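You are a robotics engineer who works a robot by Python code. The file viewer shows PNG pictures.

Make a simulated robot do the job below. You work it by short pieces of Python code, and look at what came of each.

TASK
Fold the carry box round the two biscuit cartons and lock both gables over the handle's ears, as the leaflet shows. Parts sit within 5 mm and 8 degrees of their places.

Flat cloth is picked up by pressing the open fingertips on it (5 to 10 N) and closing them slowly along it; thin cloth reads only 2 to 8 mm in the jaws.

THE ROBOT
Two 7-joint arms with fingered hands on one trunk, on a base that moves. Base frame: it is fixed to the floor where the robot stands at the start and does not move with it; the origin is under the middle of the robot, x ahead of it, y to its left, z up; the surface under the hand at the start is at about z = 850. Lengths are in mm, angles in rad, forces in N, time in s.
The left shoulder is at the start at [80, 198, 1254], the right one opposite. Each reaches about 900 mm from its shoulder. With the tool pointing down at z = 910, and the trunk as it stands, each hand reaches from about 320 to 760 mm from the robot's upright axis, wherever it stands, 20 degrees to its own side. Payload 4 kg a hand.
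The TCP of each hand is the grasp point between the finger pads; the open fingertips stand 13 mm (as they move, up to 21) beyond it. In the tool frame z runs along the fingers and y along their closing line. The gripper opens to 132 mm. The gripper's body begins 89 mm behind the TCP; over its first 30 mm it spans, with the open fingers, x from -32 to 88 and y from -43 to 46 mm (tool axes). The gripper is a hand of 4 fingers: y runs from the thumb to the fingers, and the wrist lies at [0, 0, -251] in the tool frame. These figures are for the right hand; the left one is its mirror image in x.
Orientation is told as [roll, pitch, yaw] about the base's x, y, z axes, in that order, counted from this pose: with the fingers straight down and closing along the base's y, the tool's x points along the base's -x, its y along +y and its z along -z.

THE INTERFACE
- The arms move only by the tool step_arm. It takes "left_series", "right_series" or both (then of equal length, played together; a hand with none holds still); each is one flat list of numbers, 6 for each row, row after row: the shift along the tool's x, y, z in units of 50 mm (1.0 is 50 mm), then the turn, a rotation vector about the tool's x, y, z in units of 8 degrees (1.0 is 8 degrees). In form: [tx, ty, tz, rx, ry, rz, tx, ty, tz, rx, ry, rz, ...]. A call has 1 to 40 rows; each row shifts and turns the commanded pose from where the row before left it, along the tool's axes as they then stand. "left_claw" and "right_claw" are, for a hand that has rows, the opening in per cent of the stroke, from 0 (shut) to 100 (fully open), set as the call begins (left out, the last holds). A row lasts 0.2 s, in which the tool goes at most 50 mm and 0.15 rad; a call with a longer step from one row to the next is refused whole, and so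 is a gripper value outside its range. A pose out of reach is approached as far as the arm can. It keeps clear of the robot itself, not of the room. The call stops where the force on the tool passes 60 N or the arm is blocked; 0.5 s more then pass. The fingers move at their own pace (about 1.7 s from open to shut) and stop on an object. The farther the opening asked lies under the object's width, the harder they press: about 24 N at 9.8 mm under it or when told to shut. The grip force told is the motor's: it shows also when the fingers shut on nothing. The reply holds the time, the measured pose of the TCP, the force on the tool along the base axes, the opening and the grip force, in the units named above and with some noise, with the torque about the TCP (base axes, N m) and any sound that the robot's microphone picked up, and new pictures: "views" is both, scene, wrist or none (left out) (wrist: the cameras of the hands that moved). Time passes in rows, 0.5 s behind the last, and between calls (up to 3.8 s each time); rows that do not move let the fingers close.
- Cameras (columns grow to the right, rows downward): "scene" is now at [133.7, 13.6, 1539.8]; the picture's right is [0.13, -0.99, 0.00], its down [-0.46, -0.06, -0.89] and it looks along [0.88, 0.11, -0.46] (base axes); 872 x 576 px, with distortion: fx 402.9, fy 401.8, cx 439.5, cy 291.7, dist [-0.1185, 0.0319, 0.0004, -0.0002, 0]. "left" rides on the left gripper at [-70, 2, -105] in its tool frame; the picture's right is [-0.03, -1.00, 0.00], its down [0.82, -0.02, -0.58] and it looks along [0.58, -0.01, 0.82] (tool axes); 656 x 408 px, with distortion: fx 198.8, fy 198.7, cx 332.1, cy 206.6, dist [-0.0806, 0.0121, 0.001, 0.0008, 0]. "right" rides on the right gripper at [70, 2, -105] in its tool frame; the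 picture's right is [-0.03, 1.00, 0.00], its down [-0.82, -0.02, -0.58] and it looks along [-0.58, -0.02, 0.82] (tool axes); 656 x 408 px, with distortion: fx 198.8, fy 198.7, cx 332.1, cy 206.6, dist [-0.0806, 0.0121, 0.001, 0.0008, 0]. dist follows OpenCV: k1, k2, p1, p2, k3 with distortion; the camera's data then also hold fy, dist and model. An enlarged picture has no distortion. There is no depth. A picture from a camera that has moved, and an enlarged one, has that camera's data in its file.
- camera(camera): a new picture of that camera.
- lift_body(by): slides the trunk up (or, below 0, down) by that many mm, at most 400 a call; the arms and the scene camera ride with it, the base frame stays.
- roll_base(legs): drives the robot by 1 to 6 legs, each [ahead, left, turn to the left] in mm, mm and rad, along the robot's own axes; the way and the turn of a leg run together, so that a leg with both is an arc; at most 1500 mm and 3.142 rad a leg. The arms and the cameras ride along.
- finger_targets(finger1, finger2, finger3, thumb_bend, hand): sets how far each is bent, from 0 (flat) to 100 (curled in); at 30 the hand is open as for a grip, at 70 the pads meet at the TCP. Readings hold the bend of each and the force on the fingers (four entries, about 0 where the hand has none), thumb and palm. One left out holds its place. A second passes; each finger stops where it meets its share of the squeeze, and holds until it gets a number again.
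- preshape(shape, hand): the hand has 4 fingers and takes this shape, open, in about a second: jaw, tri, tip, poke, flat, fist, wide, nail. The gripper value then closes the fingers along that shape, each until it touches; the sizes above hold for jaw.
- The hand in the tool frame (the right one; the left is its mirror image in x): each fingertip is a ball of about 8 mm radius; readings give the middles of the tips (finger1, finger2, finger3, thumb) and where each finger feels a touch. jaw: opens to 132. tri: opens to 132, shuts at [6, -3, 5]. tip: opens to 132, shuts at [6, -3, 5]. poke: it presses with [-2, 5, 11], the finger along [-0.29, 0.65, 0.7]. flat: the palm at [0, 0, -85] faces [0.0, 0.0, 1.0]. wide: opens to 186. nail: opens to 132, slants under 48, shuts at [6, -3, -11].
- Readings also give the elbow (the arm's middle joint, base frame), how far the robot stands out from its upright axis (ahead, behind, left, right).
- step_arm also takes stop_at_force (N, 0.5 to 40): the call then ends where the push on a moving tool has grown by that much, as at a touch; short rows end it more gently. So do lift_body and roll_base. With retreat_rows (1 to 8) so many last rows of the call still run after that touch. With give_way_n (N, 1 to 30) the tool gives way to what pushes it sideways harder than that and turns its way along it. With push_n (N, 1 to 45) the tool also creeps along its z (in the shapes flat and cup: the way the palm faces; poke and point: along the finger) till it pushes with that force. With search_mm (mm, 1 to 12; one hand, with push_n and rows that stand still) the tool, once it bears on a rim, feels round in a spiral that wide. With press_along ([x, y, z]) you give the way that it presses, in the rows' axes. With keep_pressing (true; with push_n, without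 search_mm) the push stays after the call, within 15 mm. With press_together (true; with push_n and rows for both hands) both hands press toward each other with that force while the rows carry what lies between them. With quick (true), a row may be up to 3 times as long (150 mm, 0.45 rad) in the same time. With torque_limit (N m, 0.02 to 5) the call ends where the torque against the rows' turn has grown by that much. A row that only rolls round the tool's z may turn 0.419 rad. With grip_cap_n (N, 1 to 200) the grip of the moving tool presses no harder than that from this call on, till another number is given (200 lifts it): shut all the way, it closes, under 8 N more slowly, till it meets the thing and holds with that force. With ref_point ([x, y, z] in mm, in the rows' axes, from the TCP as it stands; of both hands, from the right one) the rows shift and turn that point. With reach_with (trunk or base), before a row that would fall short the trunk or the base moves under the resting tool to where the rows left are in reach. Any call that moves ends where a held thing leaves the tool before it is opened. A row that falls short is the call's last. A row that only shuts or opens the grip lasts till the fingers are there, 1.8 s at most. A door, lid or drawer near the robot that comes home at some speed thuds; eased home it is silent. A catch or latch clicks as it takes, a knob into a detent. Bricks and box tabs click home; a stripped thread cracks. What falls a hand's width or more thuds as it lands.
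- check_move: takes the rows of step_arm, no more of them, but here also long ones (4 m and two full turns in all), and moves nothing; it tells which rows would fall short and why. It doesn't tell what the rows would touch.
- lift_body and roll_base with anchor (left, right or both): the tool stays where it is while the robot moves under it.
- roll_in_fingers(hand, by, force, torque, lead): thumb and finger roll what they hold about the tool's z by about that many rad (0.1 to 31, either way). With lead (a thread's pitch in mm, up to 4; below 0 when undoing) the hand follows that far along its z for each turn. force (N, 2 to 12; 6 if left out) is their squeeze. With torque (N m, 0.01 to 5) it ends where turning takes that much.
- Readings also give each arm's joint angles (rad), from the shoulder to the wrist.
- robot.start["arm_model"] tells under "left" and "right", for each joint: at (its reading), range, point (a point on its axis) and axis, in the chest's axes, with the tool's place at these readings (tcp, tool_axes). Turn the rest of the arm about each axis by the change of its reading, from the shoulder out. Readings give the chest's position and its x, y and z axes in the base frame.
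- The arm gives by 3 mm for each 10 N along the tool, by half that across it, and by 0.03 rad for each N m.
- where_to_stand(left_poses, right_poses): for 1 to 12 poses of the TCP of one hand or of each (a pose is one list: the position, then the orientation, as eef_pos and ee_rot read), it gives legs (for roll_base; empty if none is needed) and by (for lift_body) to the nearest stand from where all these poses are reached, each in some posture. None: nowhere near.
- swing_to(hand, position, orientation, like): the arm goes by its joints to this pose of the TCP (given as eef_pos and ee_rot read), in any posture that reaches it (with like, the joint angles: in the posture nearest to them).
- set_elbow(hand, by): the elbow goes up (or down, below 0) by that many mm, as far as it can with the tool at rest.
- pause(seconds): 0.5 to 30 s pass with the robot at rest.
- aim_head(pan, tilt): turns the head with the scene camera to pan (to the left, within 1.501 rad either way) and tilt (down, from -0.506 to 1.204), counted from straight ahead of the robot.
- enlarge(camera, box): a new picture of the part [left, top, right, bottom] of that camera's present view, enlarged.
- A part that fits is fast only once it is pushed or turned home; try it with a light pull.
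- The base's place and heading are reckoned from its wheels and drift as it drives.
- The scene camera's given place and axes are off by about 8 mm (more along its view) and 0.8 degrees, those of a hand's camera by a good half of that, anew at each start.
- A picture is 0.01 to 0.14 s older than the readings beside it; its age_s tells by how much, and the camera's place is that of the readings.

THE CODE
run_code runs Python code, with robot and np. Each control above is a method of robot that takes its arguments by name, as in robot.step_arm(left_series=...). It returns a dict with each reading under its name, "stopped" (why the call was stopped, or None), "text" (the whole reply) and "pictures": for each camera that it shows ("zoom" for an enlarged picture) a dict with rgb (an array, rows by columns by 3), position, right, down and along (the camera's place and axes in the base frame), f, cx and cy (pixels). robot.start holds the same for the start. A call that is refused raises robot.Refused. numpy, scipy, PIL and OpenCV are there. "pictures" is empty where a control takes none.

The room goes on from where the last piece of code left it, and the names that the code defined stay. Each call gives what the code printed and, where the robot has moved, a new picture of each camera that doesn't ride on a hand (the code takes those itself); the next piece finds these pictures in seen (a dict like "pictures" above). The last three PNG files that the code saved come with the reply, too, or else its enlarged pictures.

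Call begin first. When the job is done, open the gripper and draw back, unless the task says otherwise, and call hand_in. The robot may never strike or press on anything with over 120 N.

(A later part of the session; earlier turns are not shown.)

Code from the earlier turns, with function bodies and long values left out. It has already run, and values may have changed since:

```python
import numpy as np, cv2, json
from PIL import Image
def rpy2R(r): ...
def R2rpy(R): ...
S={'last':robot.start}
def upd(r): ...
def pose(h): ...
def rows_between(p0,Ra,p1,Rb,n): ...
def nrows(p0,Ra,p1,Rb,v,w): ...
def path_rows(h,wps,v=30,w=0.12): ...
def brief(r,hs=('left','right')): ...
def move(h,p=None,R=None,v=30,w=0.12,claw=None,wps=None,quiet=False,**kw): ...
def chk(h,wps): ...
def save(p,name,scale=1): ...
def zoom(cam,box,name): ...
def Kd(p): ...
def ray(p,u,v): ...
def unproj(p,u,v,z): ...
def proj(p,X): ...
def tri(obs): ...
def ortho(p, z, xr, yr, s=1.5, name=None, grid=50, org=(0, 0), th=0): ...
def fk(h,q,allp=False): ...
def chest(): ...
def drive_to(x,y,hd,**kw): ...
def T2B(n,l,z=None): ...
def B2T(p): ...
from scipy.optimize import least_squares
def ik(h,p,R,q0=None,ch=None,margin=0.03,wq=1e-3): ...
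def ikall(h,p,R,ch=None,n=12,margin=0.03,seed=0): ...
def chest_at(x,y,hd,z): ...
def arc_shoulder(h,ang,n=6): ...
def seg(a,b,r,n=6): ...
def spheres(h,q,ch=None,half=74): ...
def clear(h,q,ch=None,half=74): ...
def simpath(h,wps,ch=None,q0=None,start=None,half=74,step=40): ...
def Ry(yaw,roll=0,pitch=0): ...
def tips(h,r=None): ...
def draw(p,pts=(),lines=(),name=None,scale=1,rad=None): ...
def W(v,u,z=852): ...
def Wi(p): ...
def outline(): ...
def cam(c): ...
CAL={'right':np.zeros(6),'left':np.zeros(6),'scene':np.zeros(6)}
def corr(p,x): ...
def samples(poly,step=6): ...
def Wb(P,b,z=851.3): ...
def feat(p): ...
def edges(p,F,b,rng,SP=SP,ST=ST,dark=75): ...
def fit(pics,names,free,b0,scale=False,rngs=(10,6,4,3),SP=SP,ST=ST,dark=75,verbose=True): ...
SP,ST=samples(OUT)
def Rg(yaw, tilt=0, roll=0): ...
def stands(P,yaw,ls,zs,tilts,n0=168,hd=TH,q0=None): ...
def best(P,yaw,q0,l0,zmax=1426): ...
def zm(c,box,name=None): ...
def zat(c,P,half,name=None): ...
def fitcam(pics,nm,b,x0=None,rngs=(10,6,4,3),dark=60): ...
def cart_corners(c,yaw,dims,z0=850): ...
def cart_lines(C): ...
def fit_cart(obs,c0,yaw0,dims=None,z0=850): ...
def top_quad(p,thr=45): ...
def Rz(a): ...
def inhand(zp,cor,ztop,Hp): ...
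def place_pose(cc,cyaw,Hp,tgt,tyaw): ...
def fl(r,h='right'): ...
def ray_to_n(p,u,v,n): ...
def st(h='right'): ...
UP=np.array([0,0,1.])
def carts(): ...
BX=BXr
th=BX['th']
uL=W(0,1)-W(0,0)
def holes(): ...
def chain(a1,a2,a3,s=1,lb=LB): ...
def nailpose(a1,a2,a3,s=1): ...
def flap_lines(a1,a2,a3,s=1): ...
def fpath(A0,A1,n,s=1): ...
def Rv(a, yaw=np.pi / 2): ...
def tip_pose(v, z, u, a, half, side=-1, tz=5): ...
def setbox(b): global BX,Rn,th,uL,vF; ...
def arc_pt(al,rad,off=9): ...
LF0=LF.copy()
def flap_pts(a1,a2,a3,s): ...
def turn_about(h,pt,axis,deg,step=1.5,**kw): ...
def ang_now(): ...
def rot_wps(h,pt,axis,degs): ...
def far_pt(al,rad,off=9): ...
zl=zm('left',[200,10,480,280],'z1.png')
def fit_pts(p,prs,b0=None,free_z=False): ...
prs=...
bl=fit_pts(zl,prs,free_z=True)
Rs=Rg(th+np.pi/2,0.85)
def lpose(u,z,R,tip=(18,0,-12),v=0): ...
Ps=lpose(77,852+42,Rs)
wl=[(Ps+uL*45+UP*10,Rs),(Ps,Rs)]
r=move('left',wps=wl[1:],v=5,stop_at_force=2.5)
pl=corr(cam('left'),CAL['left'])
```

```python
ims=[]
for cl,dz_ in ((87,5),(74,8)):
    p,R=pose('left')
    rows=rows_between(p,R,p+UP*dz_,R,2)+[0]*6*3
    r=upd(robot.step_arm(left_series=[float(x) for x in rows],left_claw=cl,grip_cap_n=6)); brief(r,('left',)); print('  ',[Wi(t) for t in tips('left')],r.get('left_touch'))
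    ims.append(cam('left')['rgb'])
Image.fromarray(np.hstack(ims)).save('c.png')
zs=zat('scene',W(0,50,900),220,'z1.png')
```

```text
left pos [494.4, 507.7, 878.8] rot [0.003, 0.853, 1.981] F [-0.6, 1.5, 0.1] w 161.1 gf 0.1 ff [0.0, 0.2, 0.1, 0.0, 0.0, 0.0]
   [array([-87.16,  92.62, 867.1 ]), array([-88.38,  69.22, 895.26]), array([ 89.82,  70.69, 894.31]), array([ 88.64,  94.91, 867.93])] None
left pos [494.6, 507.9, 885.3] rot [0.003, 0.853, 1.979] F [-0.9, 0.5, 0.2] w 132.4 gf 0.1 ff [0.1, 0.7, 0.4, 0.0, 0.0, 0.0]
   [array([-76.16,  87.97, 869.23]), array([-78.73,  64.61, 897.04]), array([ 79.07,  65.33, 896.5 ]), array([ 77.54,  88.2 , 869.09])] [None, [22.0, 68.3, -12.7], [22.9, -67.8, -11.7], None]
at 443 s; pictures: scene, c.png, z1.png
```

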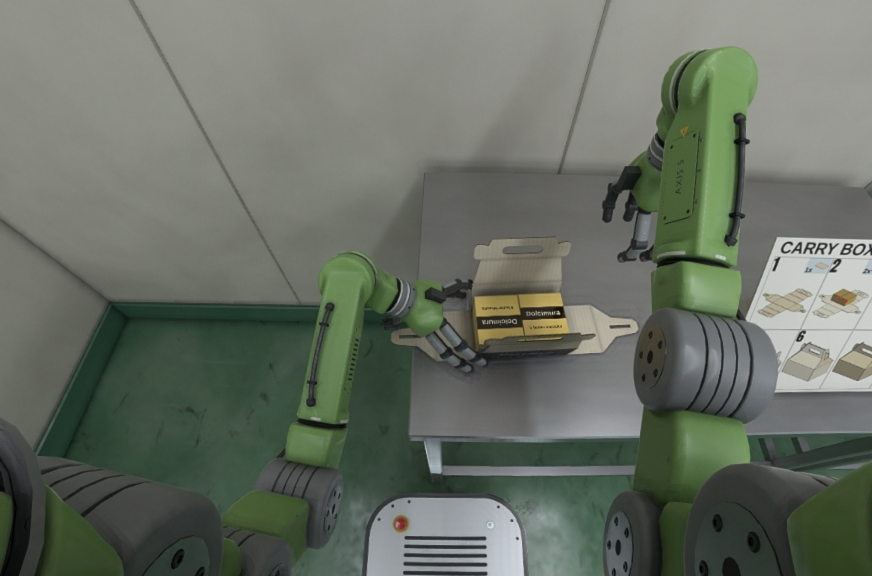

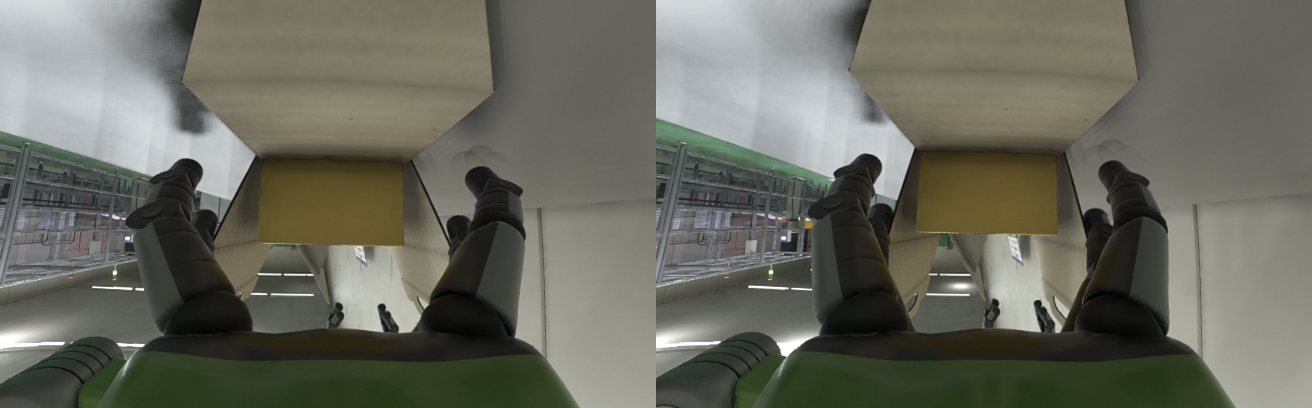

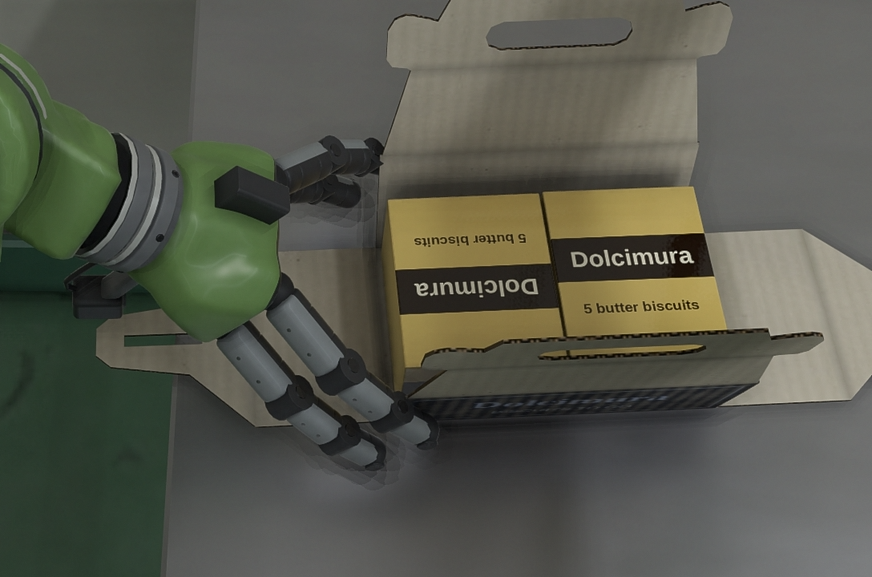

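```python
ims=[]
for cl in (66,58):
    r=upd(robot.step_arm(left_series=[0]*6*4,left_claw=cl,grip_cap_n=6)); brief(r,('left',)); print('  ',[Wi(t) for t in tips('left')],r.get('left_touch'))
    ims.append(cam('left')['rgb'])
Image.fromarray(np.hstack(ims)).save('c.png')
zs=zat('scene',W(0,20,920),260,'z1.png')
```

```text
left pos [494.7, 507.5, 885.7] rot [0.003, 0.853, 1.979] F [0.3, -0.3, 0.7] w 122.4 gf 0.1 ff [0.0, 0.8, 0.8, 0.0, 0.0, 0.0]
   [array([-68.32,  87.14, 868.3 ]), array([-71.29,  63.14, 897.01]), array([ 71.61,  63.81, 896.64]), array([ 70.38,  87.3 , 868.83])] [None, [20.2, 65.0, -9.8], [20.7, -64.9, -10.1], None]
left pos [494.7, 507.6, 885.7] rot [0.001, 0.853, 1.979] F [0.2, 0.4, -0.6] w 108.2 gf 0.0 ff [0.0, 1.2, 1.2, 0.0, 0.0, 0.0]
   [array([-62.47,  85.83, 868.51]), array([-62.24,  62.74, 895.87]), array([ 64.86,  64.29, 896.08]), array([ 63.03,  87.33, 868.01])] [None, [19.7, 57.4, 4.3], [19.0, -57.1, 3.9], None]
at 449 s; pictures: scene, c.png, z1.png
```

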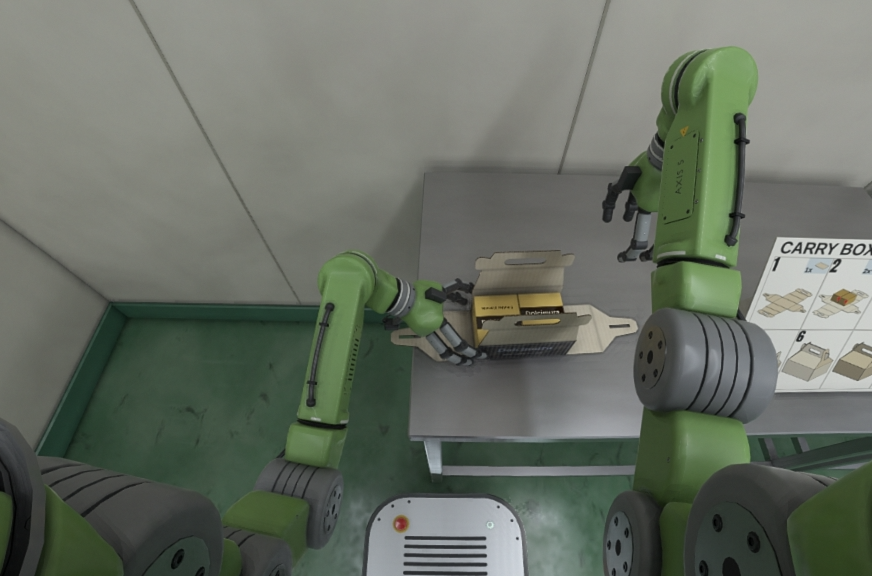

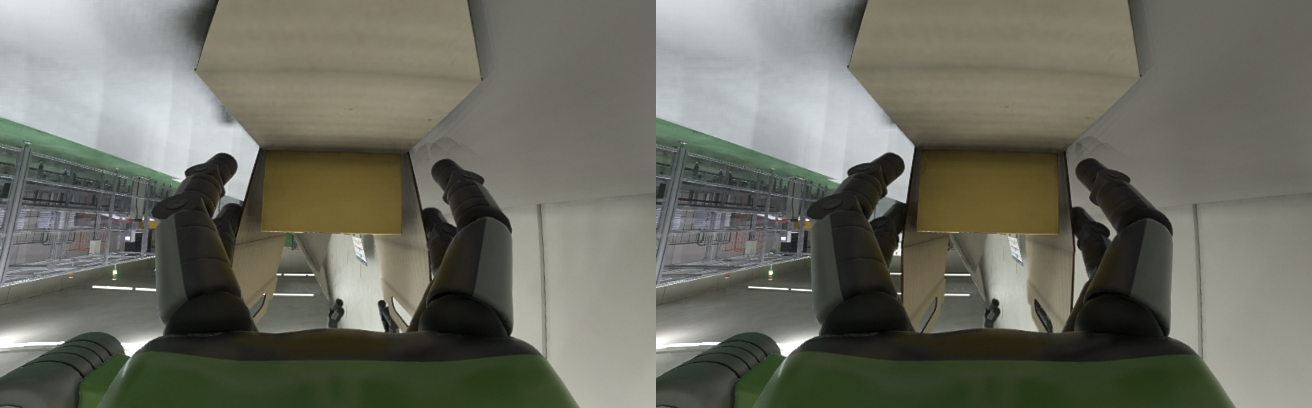

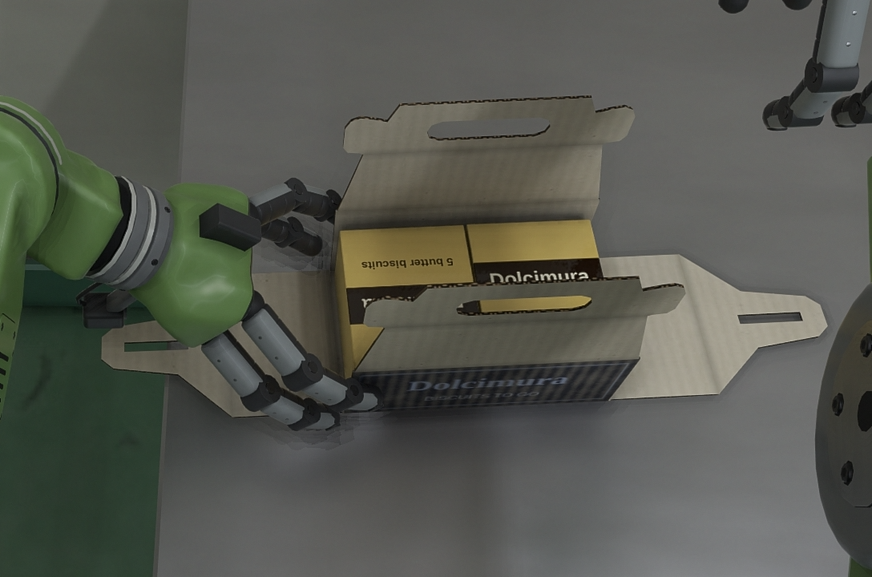

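```python
r=upd(robot.step_arm(left_series=[0]*6*4,left_claw=54,grip_cap_n=6)); brief(r,('left',)); print('  ',[Wi(t) for t in tips('left')],r.get('left_touch'))
setbox([*(BX['c']-uL[:2]*12),BX['th']])
mkR=(SP[:,1]<-110)|(SP[:,1]>215)
zs=zat('scene',W(0,0,920),300)
b,_=fit([zs['raw']],['scene'],[],[*BX['c'],BX['th'],1],rngs=(8,6,3,2),dark=60,SP=SP[mkR],ST=ST[mkR]); setbox(b)
draw(zs,[],outline()+flap_lines(92,92,92,-1)+flap_lines(92,92,92,1),'z1.png')
LF=np.vstack([LF0,flap_pts(92,92,92,-1),flap_pts(92,92,92,1)])
Rh=Ry(th-np.pi/2)
wps=[(W(40,-200,1065),Ry(th+0.5)),(W(20,-180,1065),Ry(th-0.6)),(W(0,-150,1065),Rh),(W(0,0,1065),Rh),(W(0,0,975),Rh)]
simpath('right',wps); chk('right',wps);
```

```text
left pos [494.4, 508.0, 887.4] rot [0.003, 0.853, 1.979] F [0.4, -0.2, -0.1] w 101.6 gf 0.0 ff [0.0, 1.5, 1.4, 0.0, 0.0, 0.0]
   [array([-57.  ,  87.4 , 869.93]), array([-57.87,  63.5 , 897.92]), array([ 58.83,  63.87, 897.55]), array([ 59.  ,  87.62, 870.49])] [None, [17.8, 52.2, 6.1], [18.6, -51.9, 5.9], None]
n [38] medres 0.13 b [531.32 426.87] [638.49 238.45] th 0.4172 scale 1.0000 {}
  -> [ 698.   43. 1065.] q [ 0.29  0.09  1.63  0.35  1.87  2.83 -0.56] err 12 0.01 clear leaflet,wall,table [ 46. 282. 238.]
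  -> [ 676.   61. 1065.] q [ 0.26 -0.11  1.63  0.61  1.87  2.83  0.57] err 27 0.08 clear leaflet,wall,table [ 26. 317. 228.]
  -> [ 653.   89. 1065.] q [ 0.21 -0.36  1.63  0.95  1.87  2.83  1.6 ] err 31 0.16 clear leaflet,wall,table [ 34. 321. 209.]
  -> [ 638.  238. 1065.] q [-0.17 -0.46  1.63  1.08  1.87  2.83  1.98] err 32 0.19 clear leaflet,wall,table [  3. 336. 203.]
  -> [638. 238. 975.] q [-0.17 -0.42  1.58  0.89  1.88  2.82  1.99] err 22 0.12 clear leaflet,wall,table [  4. 352. 157.]
right hand would fall short: row 1, 2, 3, 4, 5, 6, 7, 8 (row 1: joint 3, 6 at its end (1 is at the shoulder); short by 10.0 mm and 0.209 rad; another posture of the arm reaches the last pose; with reach_with the robot looks for a place from which the rows are in reach)
right fingertips at the last pose, as now bent (base frame): [[562.0, 460.0, 969.0], [576.0, 427.0, 969.0], [502.0, 394.0, 969.0], [487.0, 427.0, 969.0]]
at 451 s; pictures: scene, z1.png
```

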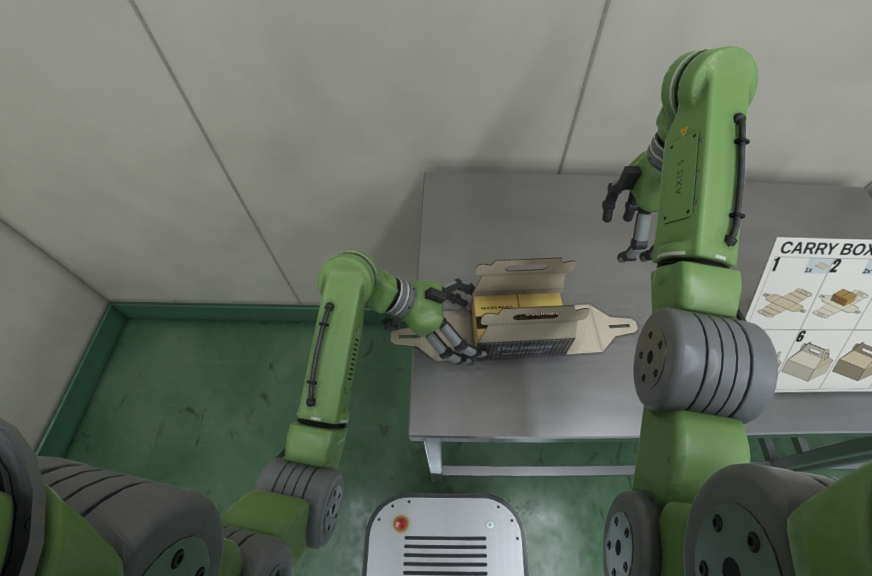

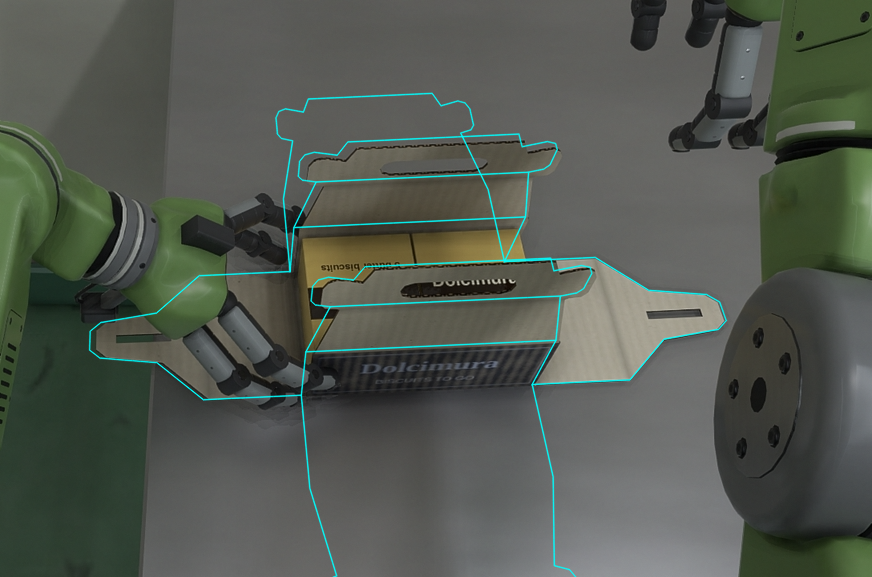

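```python
r=upd(robot.roll_base(legs=[[-75,-20,0]],anchor='left')); brief(r); print(B2T(np.array(r['robot x, y, heading'][:2])))
r=upd(robot.lift_body(by=60,anchor='left')); brief(r); print(r['chest position'],Wi(pose('right')[0]))
zs=zat('scene',W(0,0,920),300)
b,_=fit([zs['raw']],['scene'],[],[*BX['c'],BX['th'],1],rngs=(8,6,3,2),dark=60,SP=SP[mkR],ST=ST[mkR]); setbox(b)
LF=np.vstack([LF0,flap_pts(92,92,92,-1),flap_pts(92,92,92,1)])
Rh=Ry(th-np.pi/2)
wps=[(W(10,-195,1040),Ry(th+0.5)),(W(5,-195,1020),Ry(th-0.6)),(W(0,-180,1005),Rh),(W(0,-130,1000),Rh)]
simpath('right',wps+[(W(0,0,1000),Rh),(W(0,0,965),Rh)]); chk('right',wps+[(W(0,0,1000),Rh),(W(0,0,965),Rh)]);
```

```text
left pos [494.9, 508.4, 887.4] rot [0.005, 0.853, 1.979] F [-0.4, -0.6, -0.1] w 100.9 gf 0.1 ff [0.0, 1.5, 1.0, 0.0, 0.0, 0.0]
right pos [585.7, 262.3, 1059.0] rot [0.007, -0.006, 1.994] F [0.0, -0.1, -1.1] w 66.1 gf 0.0 ff [0.1, 0.0, 0.0, 0.0, 0.0, 0.1]
[ 95.98 334.8 ]
left pos [494.6, 508.1, 887.1] rot [0.003, 0.853, 1.979] F [0.9, -0.3, 1.2] w 100.1 gf 0.0 ff [0.0, 0.9, 1.2, 0.0, 0.0, 0.0]
right pos [583.8, 261.6, 1117.9] rot [0.007, -0.006, 1.994] F [0.2, 0.3, 0.4] w 66.1 gf 0.2 ff [0.0, 0.0, 0.0, 0.1, 0.1, 0.1]
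[-8.8, 349.0, 1365.2] [ -19.   -172.36 1117.9 ]
n [32] medres 0.12 b [530.84 428.94] [638.67 240.57] th 0.4143 scale 1.0000 {}
  -> [ 667.   47. 1040.] q [ 0.22  0.2   1.05  0.8   1.87  2.83 -0.48] err 0 0.00 clear leaflet,wall,table [ 39. 344. 222.]
  -> [ 662.   47. 1020.] q [0.22 0.19 0.94 0.92 1.87 2.83 0.62] err 0 0.00 clear leaflet,wall,table [ 32. 357. 202.]
  -> [ 656.   61. 1005.] q [0.19 0.16 0.88 1.01 1.87 2.83 1.62] err 0 0.00 clear leaflet,wall,table [ 33. 339. 187.]
  -> [ 651.  111. 1000.] q [0.09 0.11 0.91 1.03 1.87 2.83 1.72] err 0 0.00 clear leaflet,wall,table [ 29. 343. 182.]
  -> [ 639.  241. 1000.] q [-0.19  0.1   0.93  1.03  1.87  2.83  2.  ] err 0 0.00 clear leaflet,wall,table [ 17. 349. 182.]
  -> [639. 241. 965.] q [-0.19  0.13  0.75  1.13  2.    2.69  2.13] err 0 0.00 clear leaflet,wall,table [ -3. 358. 147.]
every row is in reach
right fingertips at the last pose, as now bent (base frame): [[562.0, 462.0, 960.0], [575.0, 429.0, 960.0], [501.0, 396.0, 960.0], [487.0, 429.0, 960.0]]
at 455 s; pictures: scene, 508_zoom.png
```

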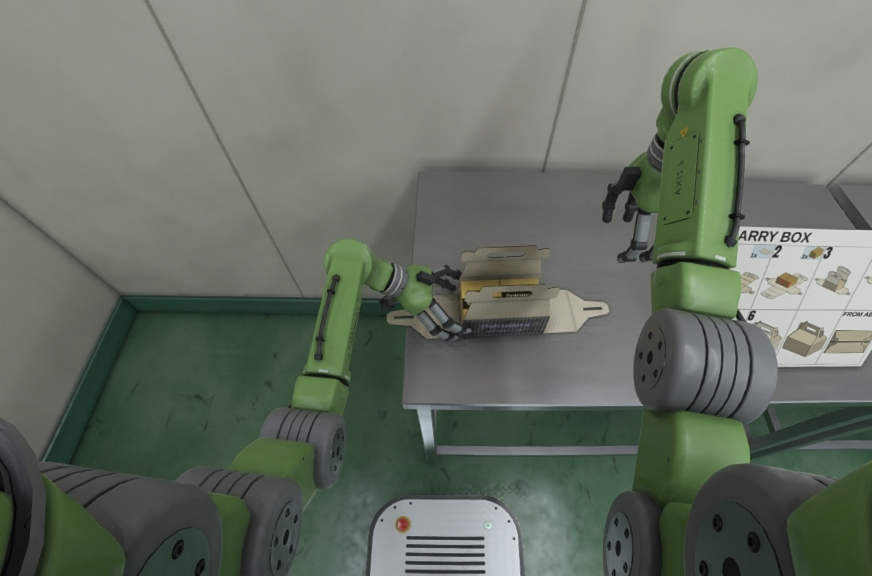

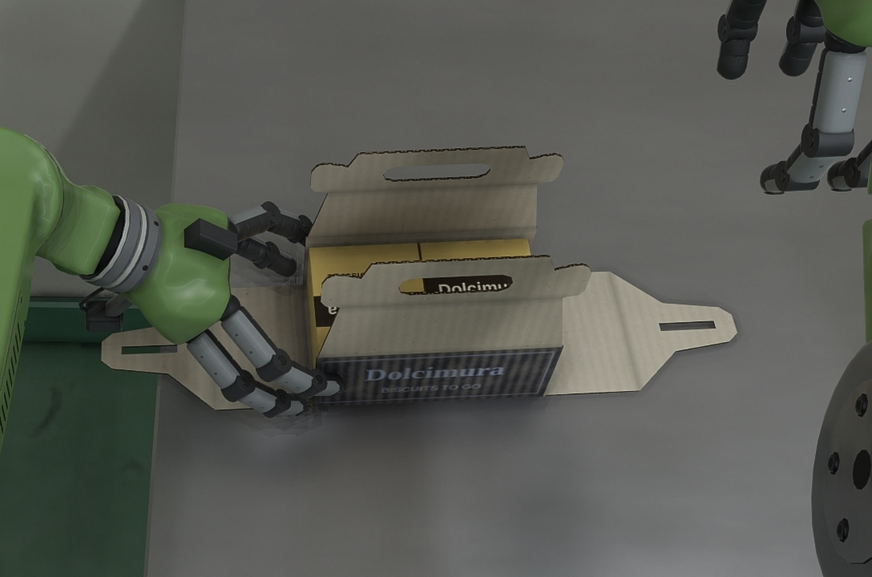

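```python
pr=cam('right'); mkR2=SP[:,1]<-110
b,_=fit([pr],['right'],[],[*BX['c'],BX['th'],1],rngs=(6,4,3),SP=SP[mkR2],ST=ST[mkR2])
zr=zm('right',[190,90,470,300]); draw(zr,[],outline()+flap_lines(91,91,91,-1)+flap_lines(91,91,91,1),'z1.png',1.5)
move('right',wps=wps[:3],v=20,w=0.14); st()
move('right',wps=wps[3:],v=10,claw=100); st()
```

```text
n [35] medres 0.09 b [528.12 426.35] [635.28 238.96] th 0.4222 scale 1.0000 {}
right pos [604.9, 263.5, 1005.4] rot [-0.003, -0.003, -1.156] F [-0.1, -0.2, 0.8] w 66.1 gf 0.0 ff [0.0, 0.0, 0.0, 0.0, 0.0, 0.0]
   q [0.194, 0.084, 1.065, 0.843, 2.042, 2.637, 1.787] chest z 1369.3 clear [ 71. 342. 188.] T [ 657.04   60.24 1005.4 ]
right pos [583.0, 311.6, 999.1] rot [0.006, 0.005, -1.154] F [0.4, -0.6, 0.2] w 131.9 gf 0.1 ff [0.0, 0.0, 0.0, 0.0, 0.0, 0.0]
   q [0.093, 0.031, 1.058, 0.92, 2.028, 2.665, 1.868] chest z 1369.1 clear [ 27. 348. 182.] T [651.36 112.78 999.1 ]
at 462 s; pictures: scene, z1.png
```

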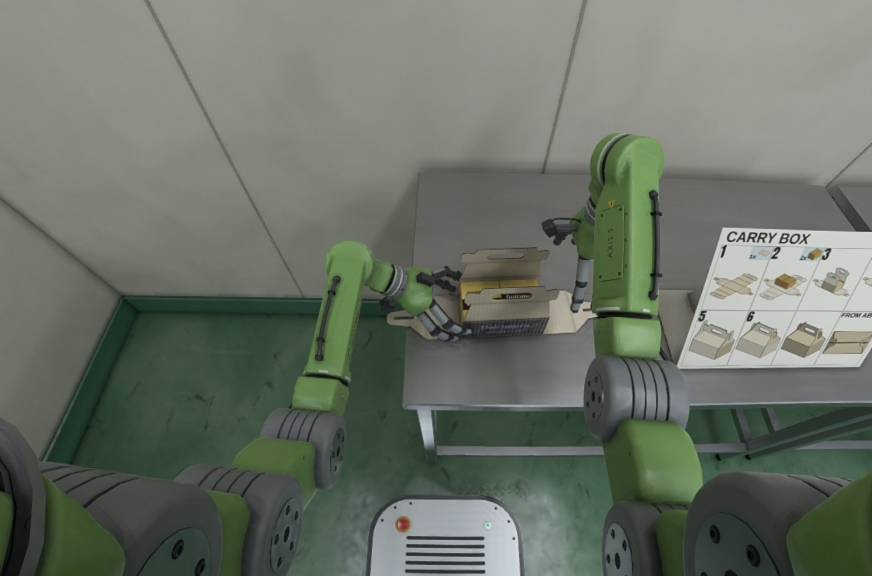

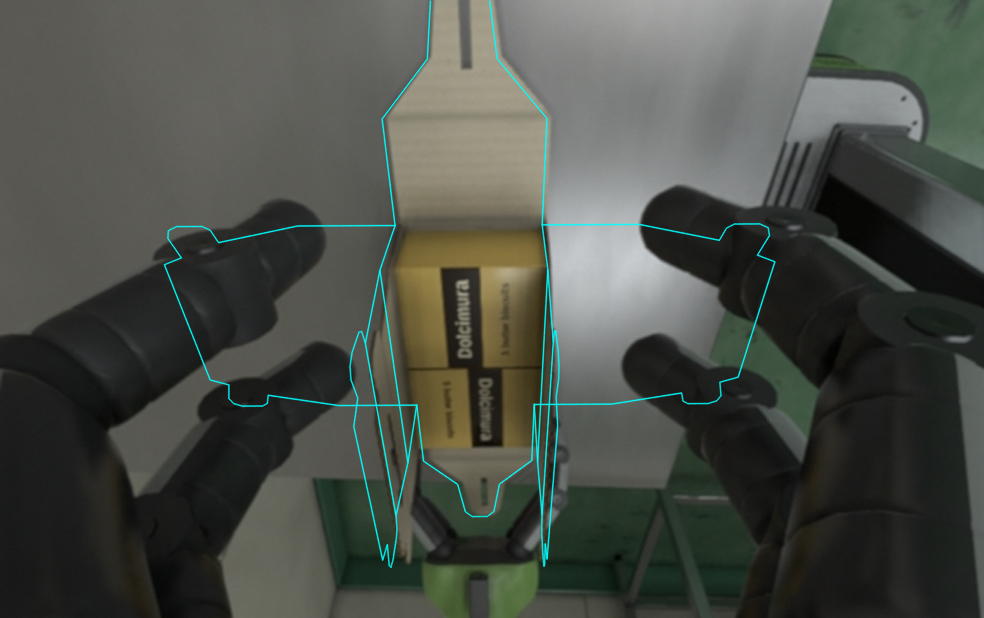

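```python
setbox(b); Rh=Ry(th-np.pi/2)
r=move('right',wps=[(W(0,-120,1002),Rh),(W(0,0,1002),Rh)],v=10,stop_at_force=3); print(r.get('right_touch'))
r=move('right',W(0,0,991),Rh,v=4,stop_at_force=3); print([Wi(t) for t in tips('right')])
r=upd(robot.step_arm(right_series=[0]*6*3,right_claw=76,grip_cap_n=10)); brief(r); print(r.get('right_touch'))
pr=corr(cam('right'),CAL['right']); draw(pr,tips('right'),flap_lines(93,93,93,-1)+flap_lines(93,93,93,1),'c.png',1.5,rad=8)
zs=zat('scene',W(0,0,950),200,'z1.png')
```

```text
right pos [528.8, 425.9, 1002.0] rot [-0.002, -0.004, -1.154] F [0.0, 1.0, -0.6] w 131.9 gf 0.0 ff [0.0, 0.1, 0.0, 0.0, 0.0, 0.0]
None
right pos [527.2, 426.1, 994.0] rot [0.005, -0.004, -1.145] F [0.2, -1.1, 0.2] w 131.9 gf 0.0 ff [0.0, 0.0, 0.0, 0.0, 0.0, 0.0]
[array([ 72.72,  18.7 , 989.  ]), array([ 72.95, -17.6 , 989.34]), array([-74.65, -18.83, 988.71]), array([-75.88,  18.46, 987.45])]
left pos [495.6, 508.1, 887.2] rot [0.003, 0.853, 1.979] F [0.0, 0.2, -0.2] w 100.3 gf 0.0 ff [0.1, 1.1, 1.3, 0.0, 0.0, 0.0]
right pos [527.1, 426.3, 993.9] rot [0.005, -0.004, -1.145] F [0.2, -0.1, -0.4] w 100.6 gf 0.0 ff [0.0, 0.1, 0.0, 0.0, 0.0, 0.0]
None
at 470 s; pictures: scene, c.png, z1.png
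```

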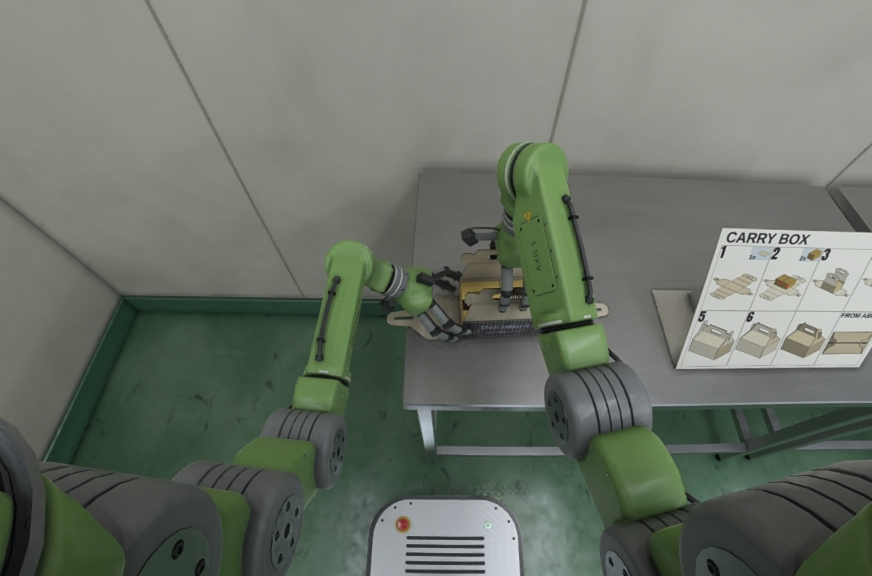

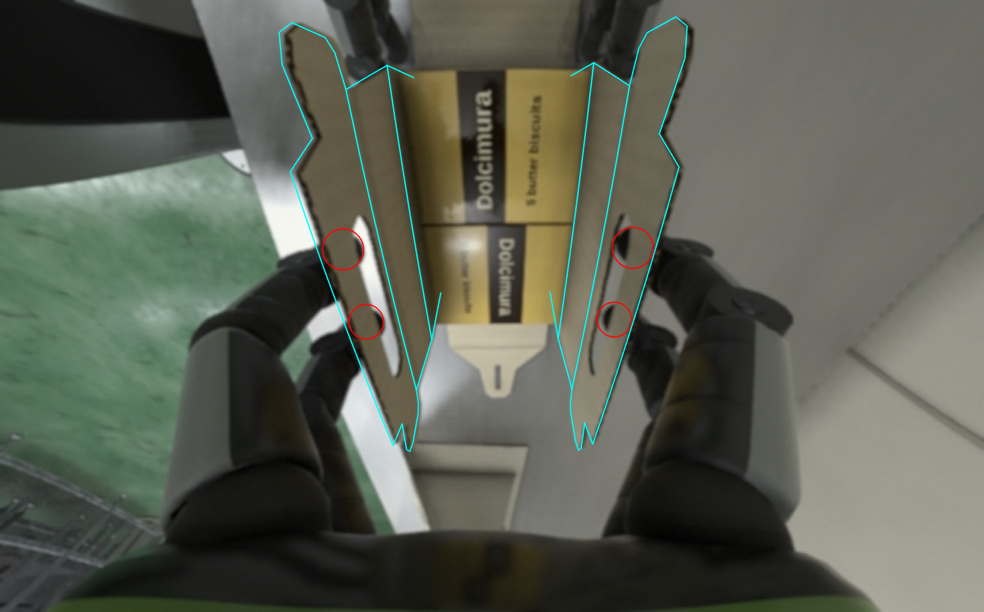

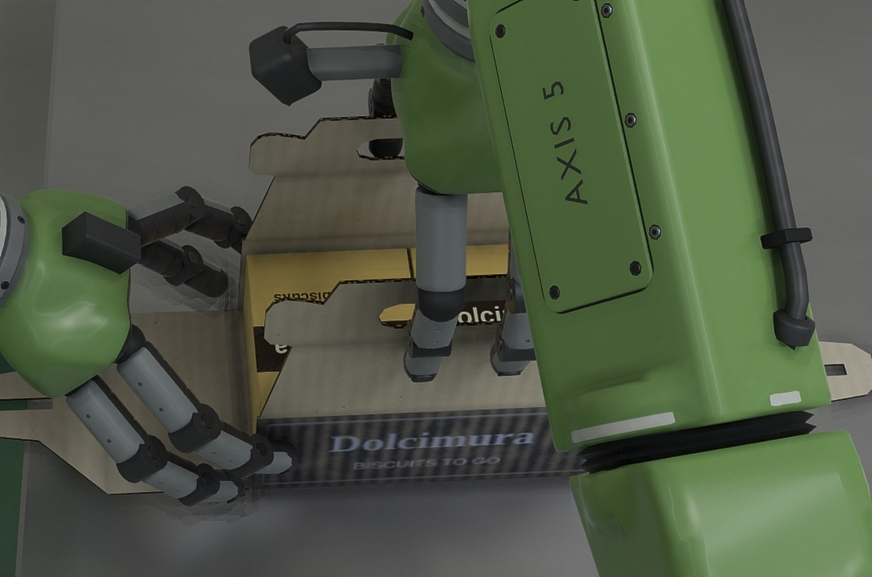

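```python
def stage(z,cl,n=3,**kw):
    p,R=pose('right'); t=W(0,0,z)
    rows=rows_between(p,R,t,Rh,n)+[0]*6*3
    r=upd(robot.step_arm(right_series=[float(x) for x in rows],right_claw=cl,**kw)); brief(r,('right',))
    print('   tips',np.round([Wi(t) for t in tips('right')],1).tolist()); print('   touch',r.get('right_touch')); return r
move('right',W(0,0,990),Rh,v=2)
ims=[]
for z,cl,a2 in ((990,60,104),(989,44,113)):
    stage(z,cl); ims.append(draw(corr(cam('right'),CAL['right']),[],flap_lines(93,a2,a2,-1)+flap_lines(93,a2,a2,1)))
brief(S['last'],('left',))
Image.fromarray(np.hstack(ims)).save('c.png')
zs=zat('scene',W(0,0,950),200,'z1.png')
```

```text
right pos [529.0, 425.4, 987.6] rot [-0.005, 0.007, -1.146] F [-0.1, 0.5, -0.5] w 100.6 gf 0.1 ff [0.0, 0.0, 0.0, 0.1, 0.0, 0.1]
right pos [528.2, 427.8, 990.3] rot [0.0, -0.001, -1.154] F [-0.6, 0.5, 0.6] w 81.6 gf 0.1 ff [0.1, 0.0, 0.0, 0.0, 0.3, 0.0]
STOPPED stopped in row 6 (right hand): the held thing left the tool; the commanded pose is now the measured one
   tips [[51.0, 18.9, 985.8], [51.8, -16.7, 984.9], [-50.7, -16.5, 985.4], [-46.0, 19.8, 984.0]]
   touch [None, None, None, [19.7, -40.3, 6.6]]
right pos [527.3, 426.1, 989.3] rot [0.0, -0.003, -1.154] F [-0.4, -0.1, -0.8] w 80.5 gf 0.0 ff [0.3, 0.5, 0.2, 0.1, 0.1, 0.0]
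   tips [[47.4, 17.3, 984.1], [47.7, -17.9, 984.0], [-49.0, -17.7, 984.8], [-48.4, 18.3, 983.9]]
   touch [None, [-17.0, 39.9, 5.7], None, None]
left pos [495.5, 508.1, 887.3] rot [0.004, 0.852, 1.977] F [-0.7, -0.3, -0.8] w 100.1 gf 0.0 ff [0.0, 0.8, 0.4, 0.0, 0.1, 0.0]
at 475 s; pictures: scene, c.png, z1.png
```

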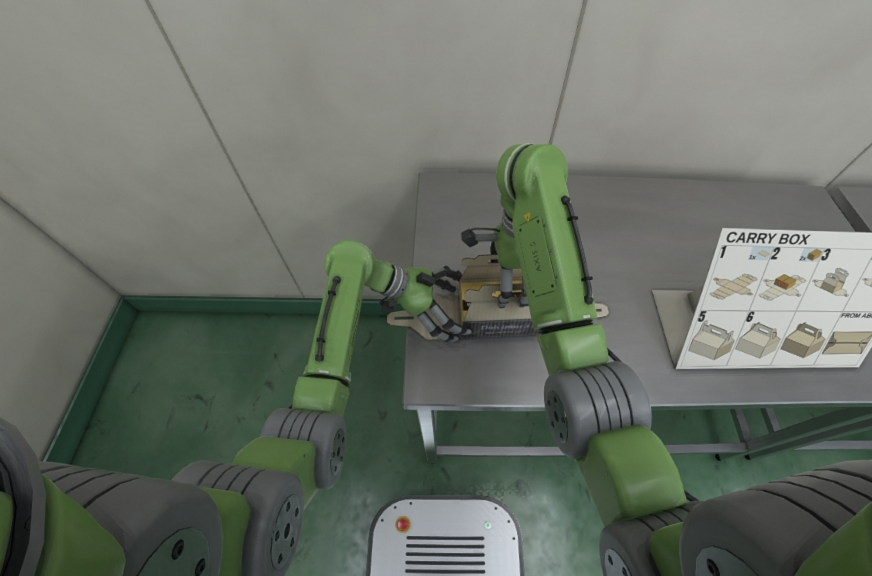

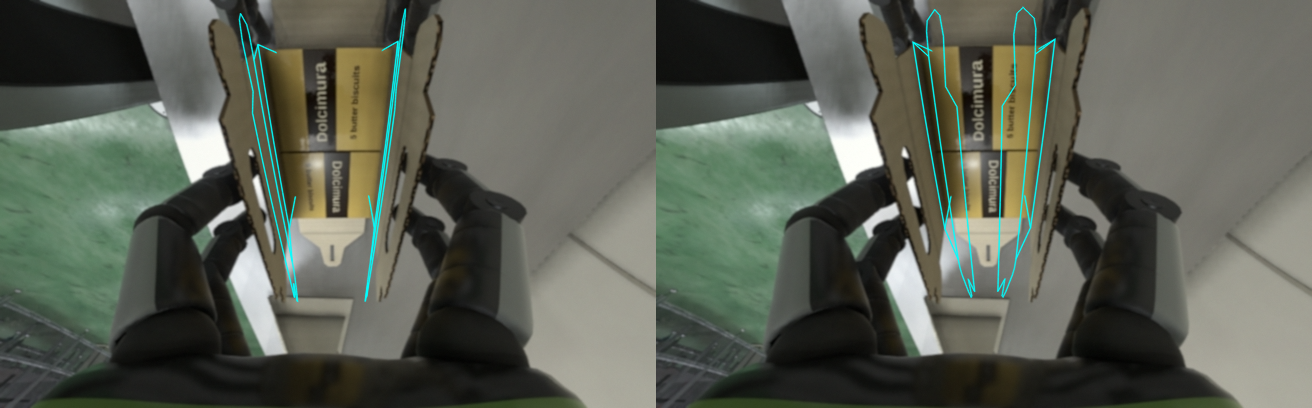

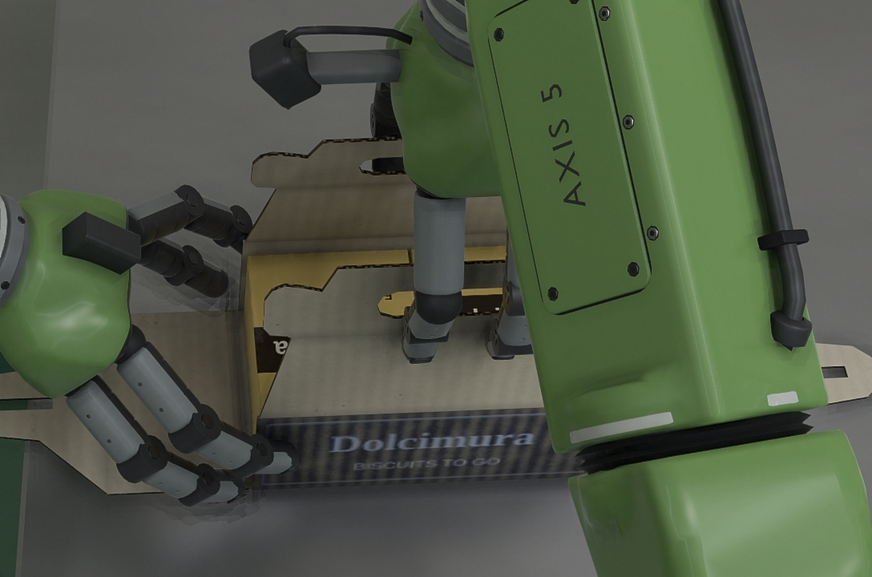

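```python
r=upd(robot.pause(seconds=2)); print('\n'.join(l for l in r['text'].split('\n') if not l.startswith('left')))
r=upd(robot.step_arm(right_series=[0]*6*8,right_claw=44)); brief(r,('right',)); fl(r); print(r.get('right_touch'),r['time_s'])
```

```text
time_s: 476.6
right_eef_pos: [527.3, 426.0, 989.2]
right_ee_rot: [-0.001, -0.001, -1.154]
right_wrist_force: [0.1, 0.5, 0.6]
right_mean force: [0.27, 0.37, 0.5]
right_torque: [0.03, -0.03, 0.01]
right_gripper_width: 80.8
right_grasp_force: 0.1
right_shape: jaw
right_bend: [46.0, 46.0, 46.0, 46.0]
right_finger forces: [0.3, 0.3, 0.4, 0.0, 0.1, 0.0]
right_fingertips: [[17.5, 48.2, 5.1], [-18.5, 47.3, 6.4], [-18.1, -48.1, 4.6], [19.1, -48.1, 5.5]]
right_joint angles: [-0.188, -0.005, 1.08, 0.901, 2.075, 2.599, 2.199]
right_elbow: [272.6, 274.3, 1154.6]
trunk travel left (down, up): [-780.0, 60.0]
robot x, y, heading: [-13.9, 348.1, 0.356]
stands out: [607.0, 275.0, 275.0, 277.0]
chest position: [-8.3, 349.8, 1370.3]
chest axes: [[0.939, 0.3438, -0.0025], [-0.3438, 0.939, -0.0001], [0.0023, 0.0009, 1.0]]
head pan, tilt: [0.0, 1.0]
stops so far: 1
right pos [527.3, 426.0, 989.2] rot [0.0, -0.003, -1.154] F [-0.7, 0.3, -0.4] w 80.8 gf 0.0 ff [0.3, 0.3, 0.3, 0.1, 0.2, 0.0]
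   tips [[17.5, 48.2, 5.1], [-18.5, 47.3, 6.4], [-18.1, -48.1, 4.6], [19.1, -48.1, 5.5]] bend [46.0, 46.0, 46.0, 46.0]
None 478.5
at 479 s; pictures: scene
```

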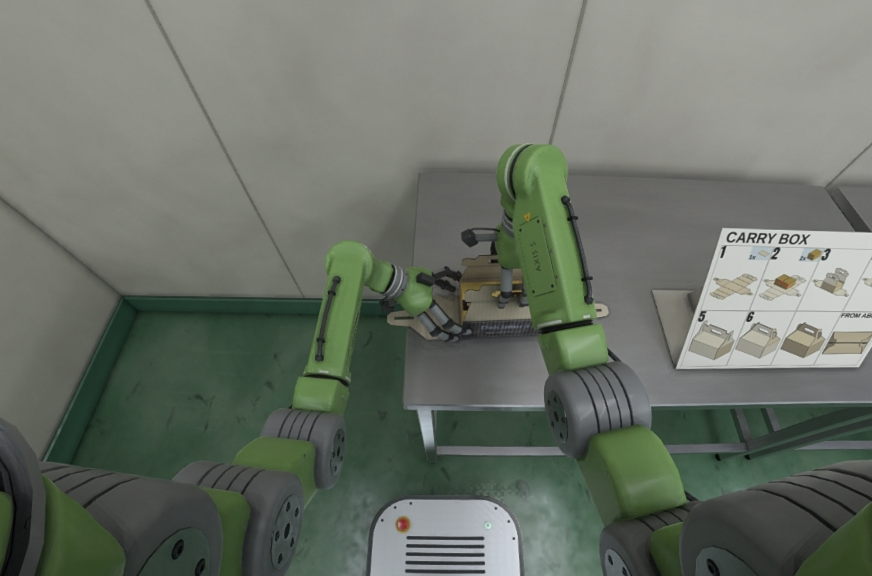

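```python
def ft(h,b_):
    r=upd(robot.finger_targets(finger1=b_,finger2=b_,finger3=b_,thumb_bend=b_,hand=h)); brief(r,(h,))
    print('   tips',np.round([Wi(t) for t in tips(h)],1).tolist(),r[h+'_bend']); print('   touch',r.get(h+'_touch')); return r
r=ft('right',51)
pr=corr(cam('right'),CAL['right']); draw(pr,tips('right'),flap_lines(93,108,108,-1)+flap_lines(93,108,108,1),'c.png',1.5,rad=8);
```

```text
right pos [527.6, 425.9, 989.0] rot [-0.001, -0.003, -1.152] F [-0.1, 0.3, 0.3] w 59.2 gf 0.9 ff [0.9, 0.3, 0.0, 0.0, 1.0, 0.1]
   tips [[36.1, 17.9, 983.9], [36.7, -18.1, 984.2], [-40.1, -18.4, 984.0], [-38.0, 18.7, 984.5]] [52.0, 52.0, 51.0, 51.0]
   touch [[18.9, 31.2, 7.5], None, None, [17.8, -29.6, 5.9]]
at 480 s; pictures: scene, c.png
```

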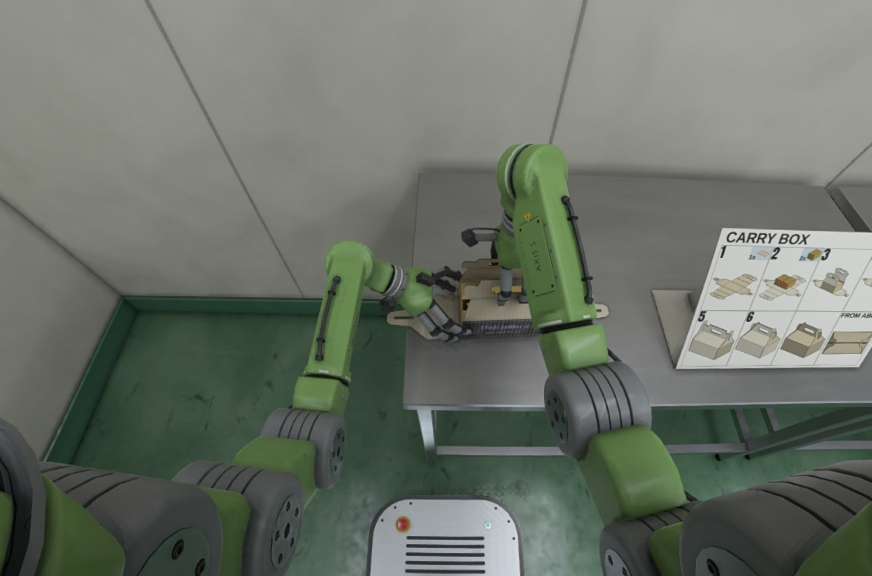

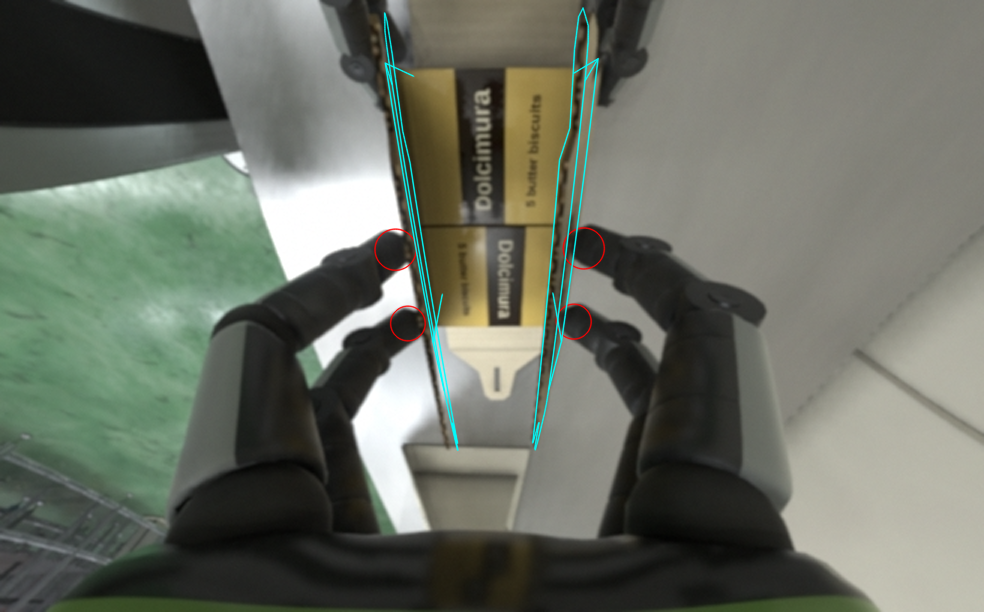

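```python
ims=[]
move('right',W(0.5,0,987.5),Rh,v=2)
for b_,a2 in ((55,113),(58,117)):
    ft('right',b_); ims.append(draw(zm('right',[200,0,460,330]),[],flap_lines(93,a2,a2,-1)+flap_lines(93,a2,a2,1)))
Image.fromarray(np.hstack(ims)).save('c.png')
zs=zat('scene',W(0,30,960),130,'z1.png'); zl=zm('left',[180,130,480,340],'z2.png')
```

```text
right pos [529.3, 427.4, 987.1] rot [-0.003, -0.004, -1.146] F [0.7, 0.5, 2.0] w 62.5 gf 1.7 ff [1.2, 0.1, 1.6, 0.0, 0.1, 0.0]
right pos [529.8, 427.4, 987.2] rot [-0.003, -0.006, -1.145] F [0.8, 0.0, 0.9] w 44.2 gf 1.9 ff [0.8, 0.9, 0.5, 0.0, 1.2, 0.0]
   tips [[33.2, 17.9, 981.0], [31.7, -17.7, 982.1], [-28.8, -17.8, 982.1], [-26.0, 17.6, 981.6]] [56.0, 57.0, 57.0, 58.0]
   touch [[19.5, 25.2, 8.2], [-17.8, 22.3, 7.6], [-18.9, -22.5, 7.9], [17.3, -21.6, 8.6]]
right pos [529.9, 427.4, 987.4] rot [-0.001, -0.003, -1.148] F [0.3, 1.1, 0.2] w 43.2 gf 0.9 ff [1.6, 0.1, 1.6, 0.1, 0.2, 0.0]
   tips [[30.2, 18.1, 982.4], [29.8, -18.0, 982.3], [-28.7, -17.7, 982.2], [-27.3, 18.2, 982.3]] [58.0, 58.0, 57.0, 57.0]
   touch [[18.7, 22.2, 7.7], None, [-19.0, -24.4, 8.2], None]
at 483 s; pictures: scene, c.png, z1.png, z2.png
```

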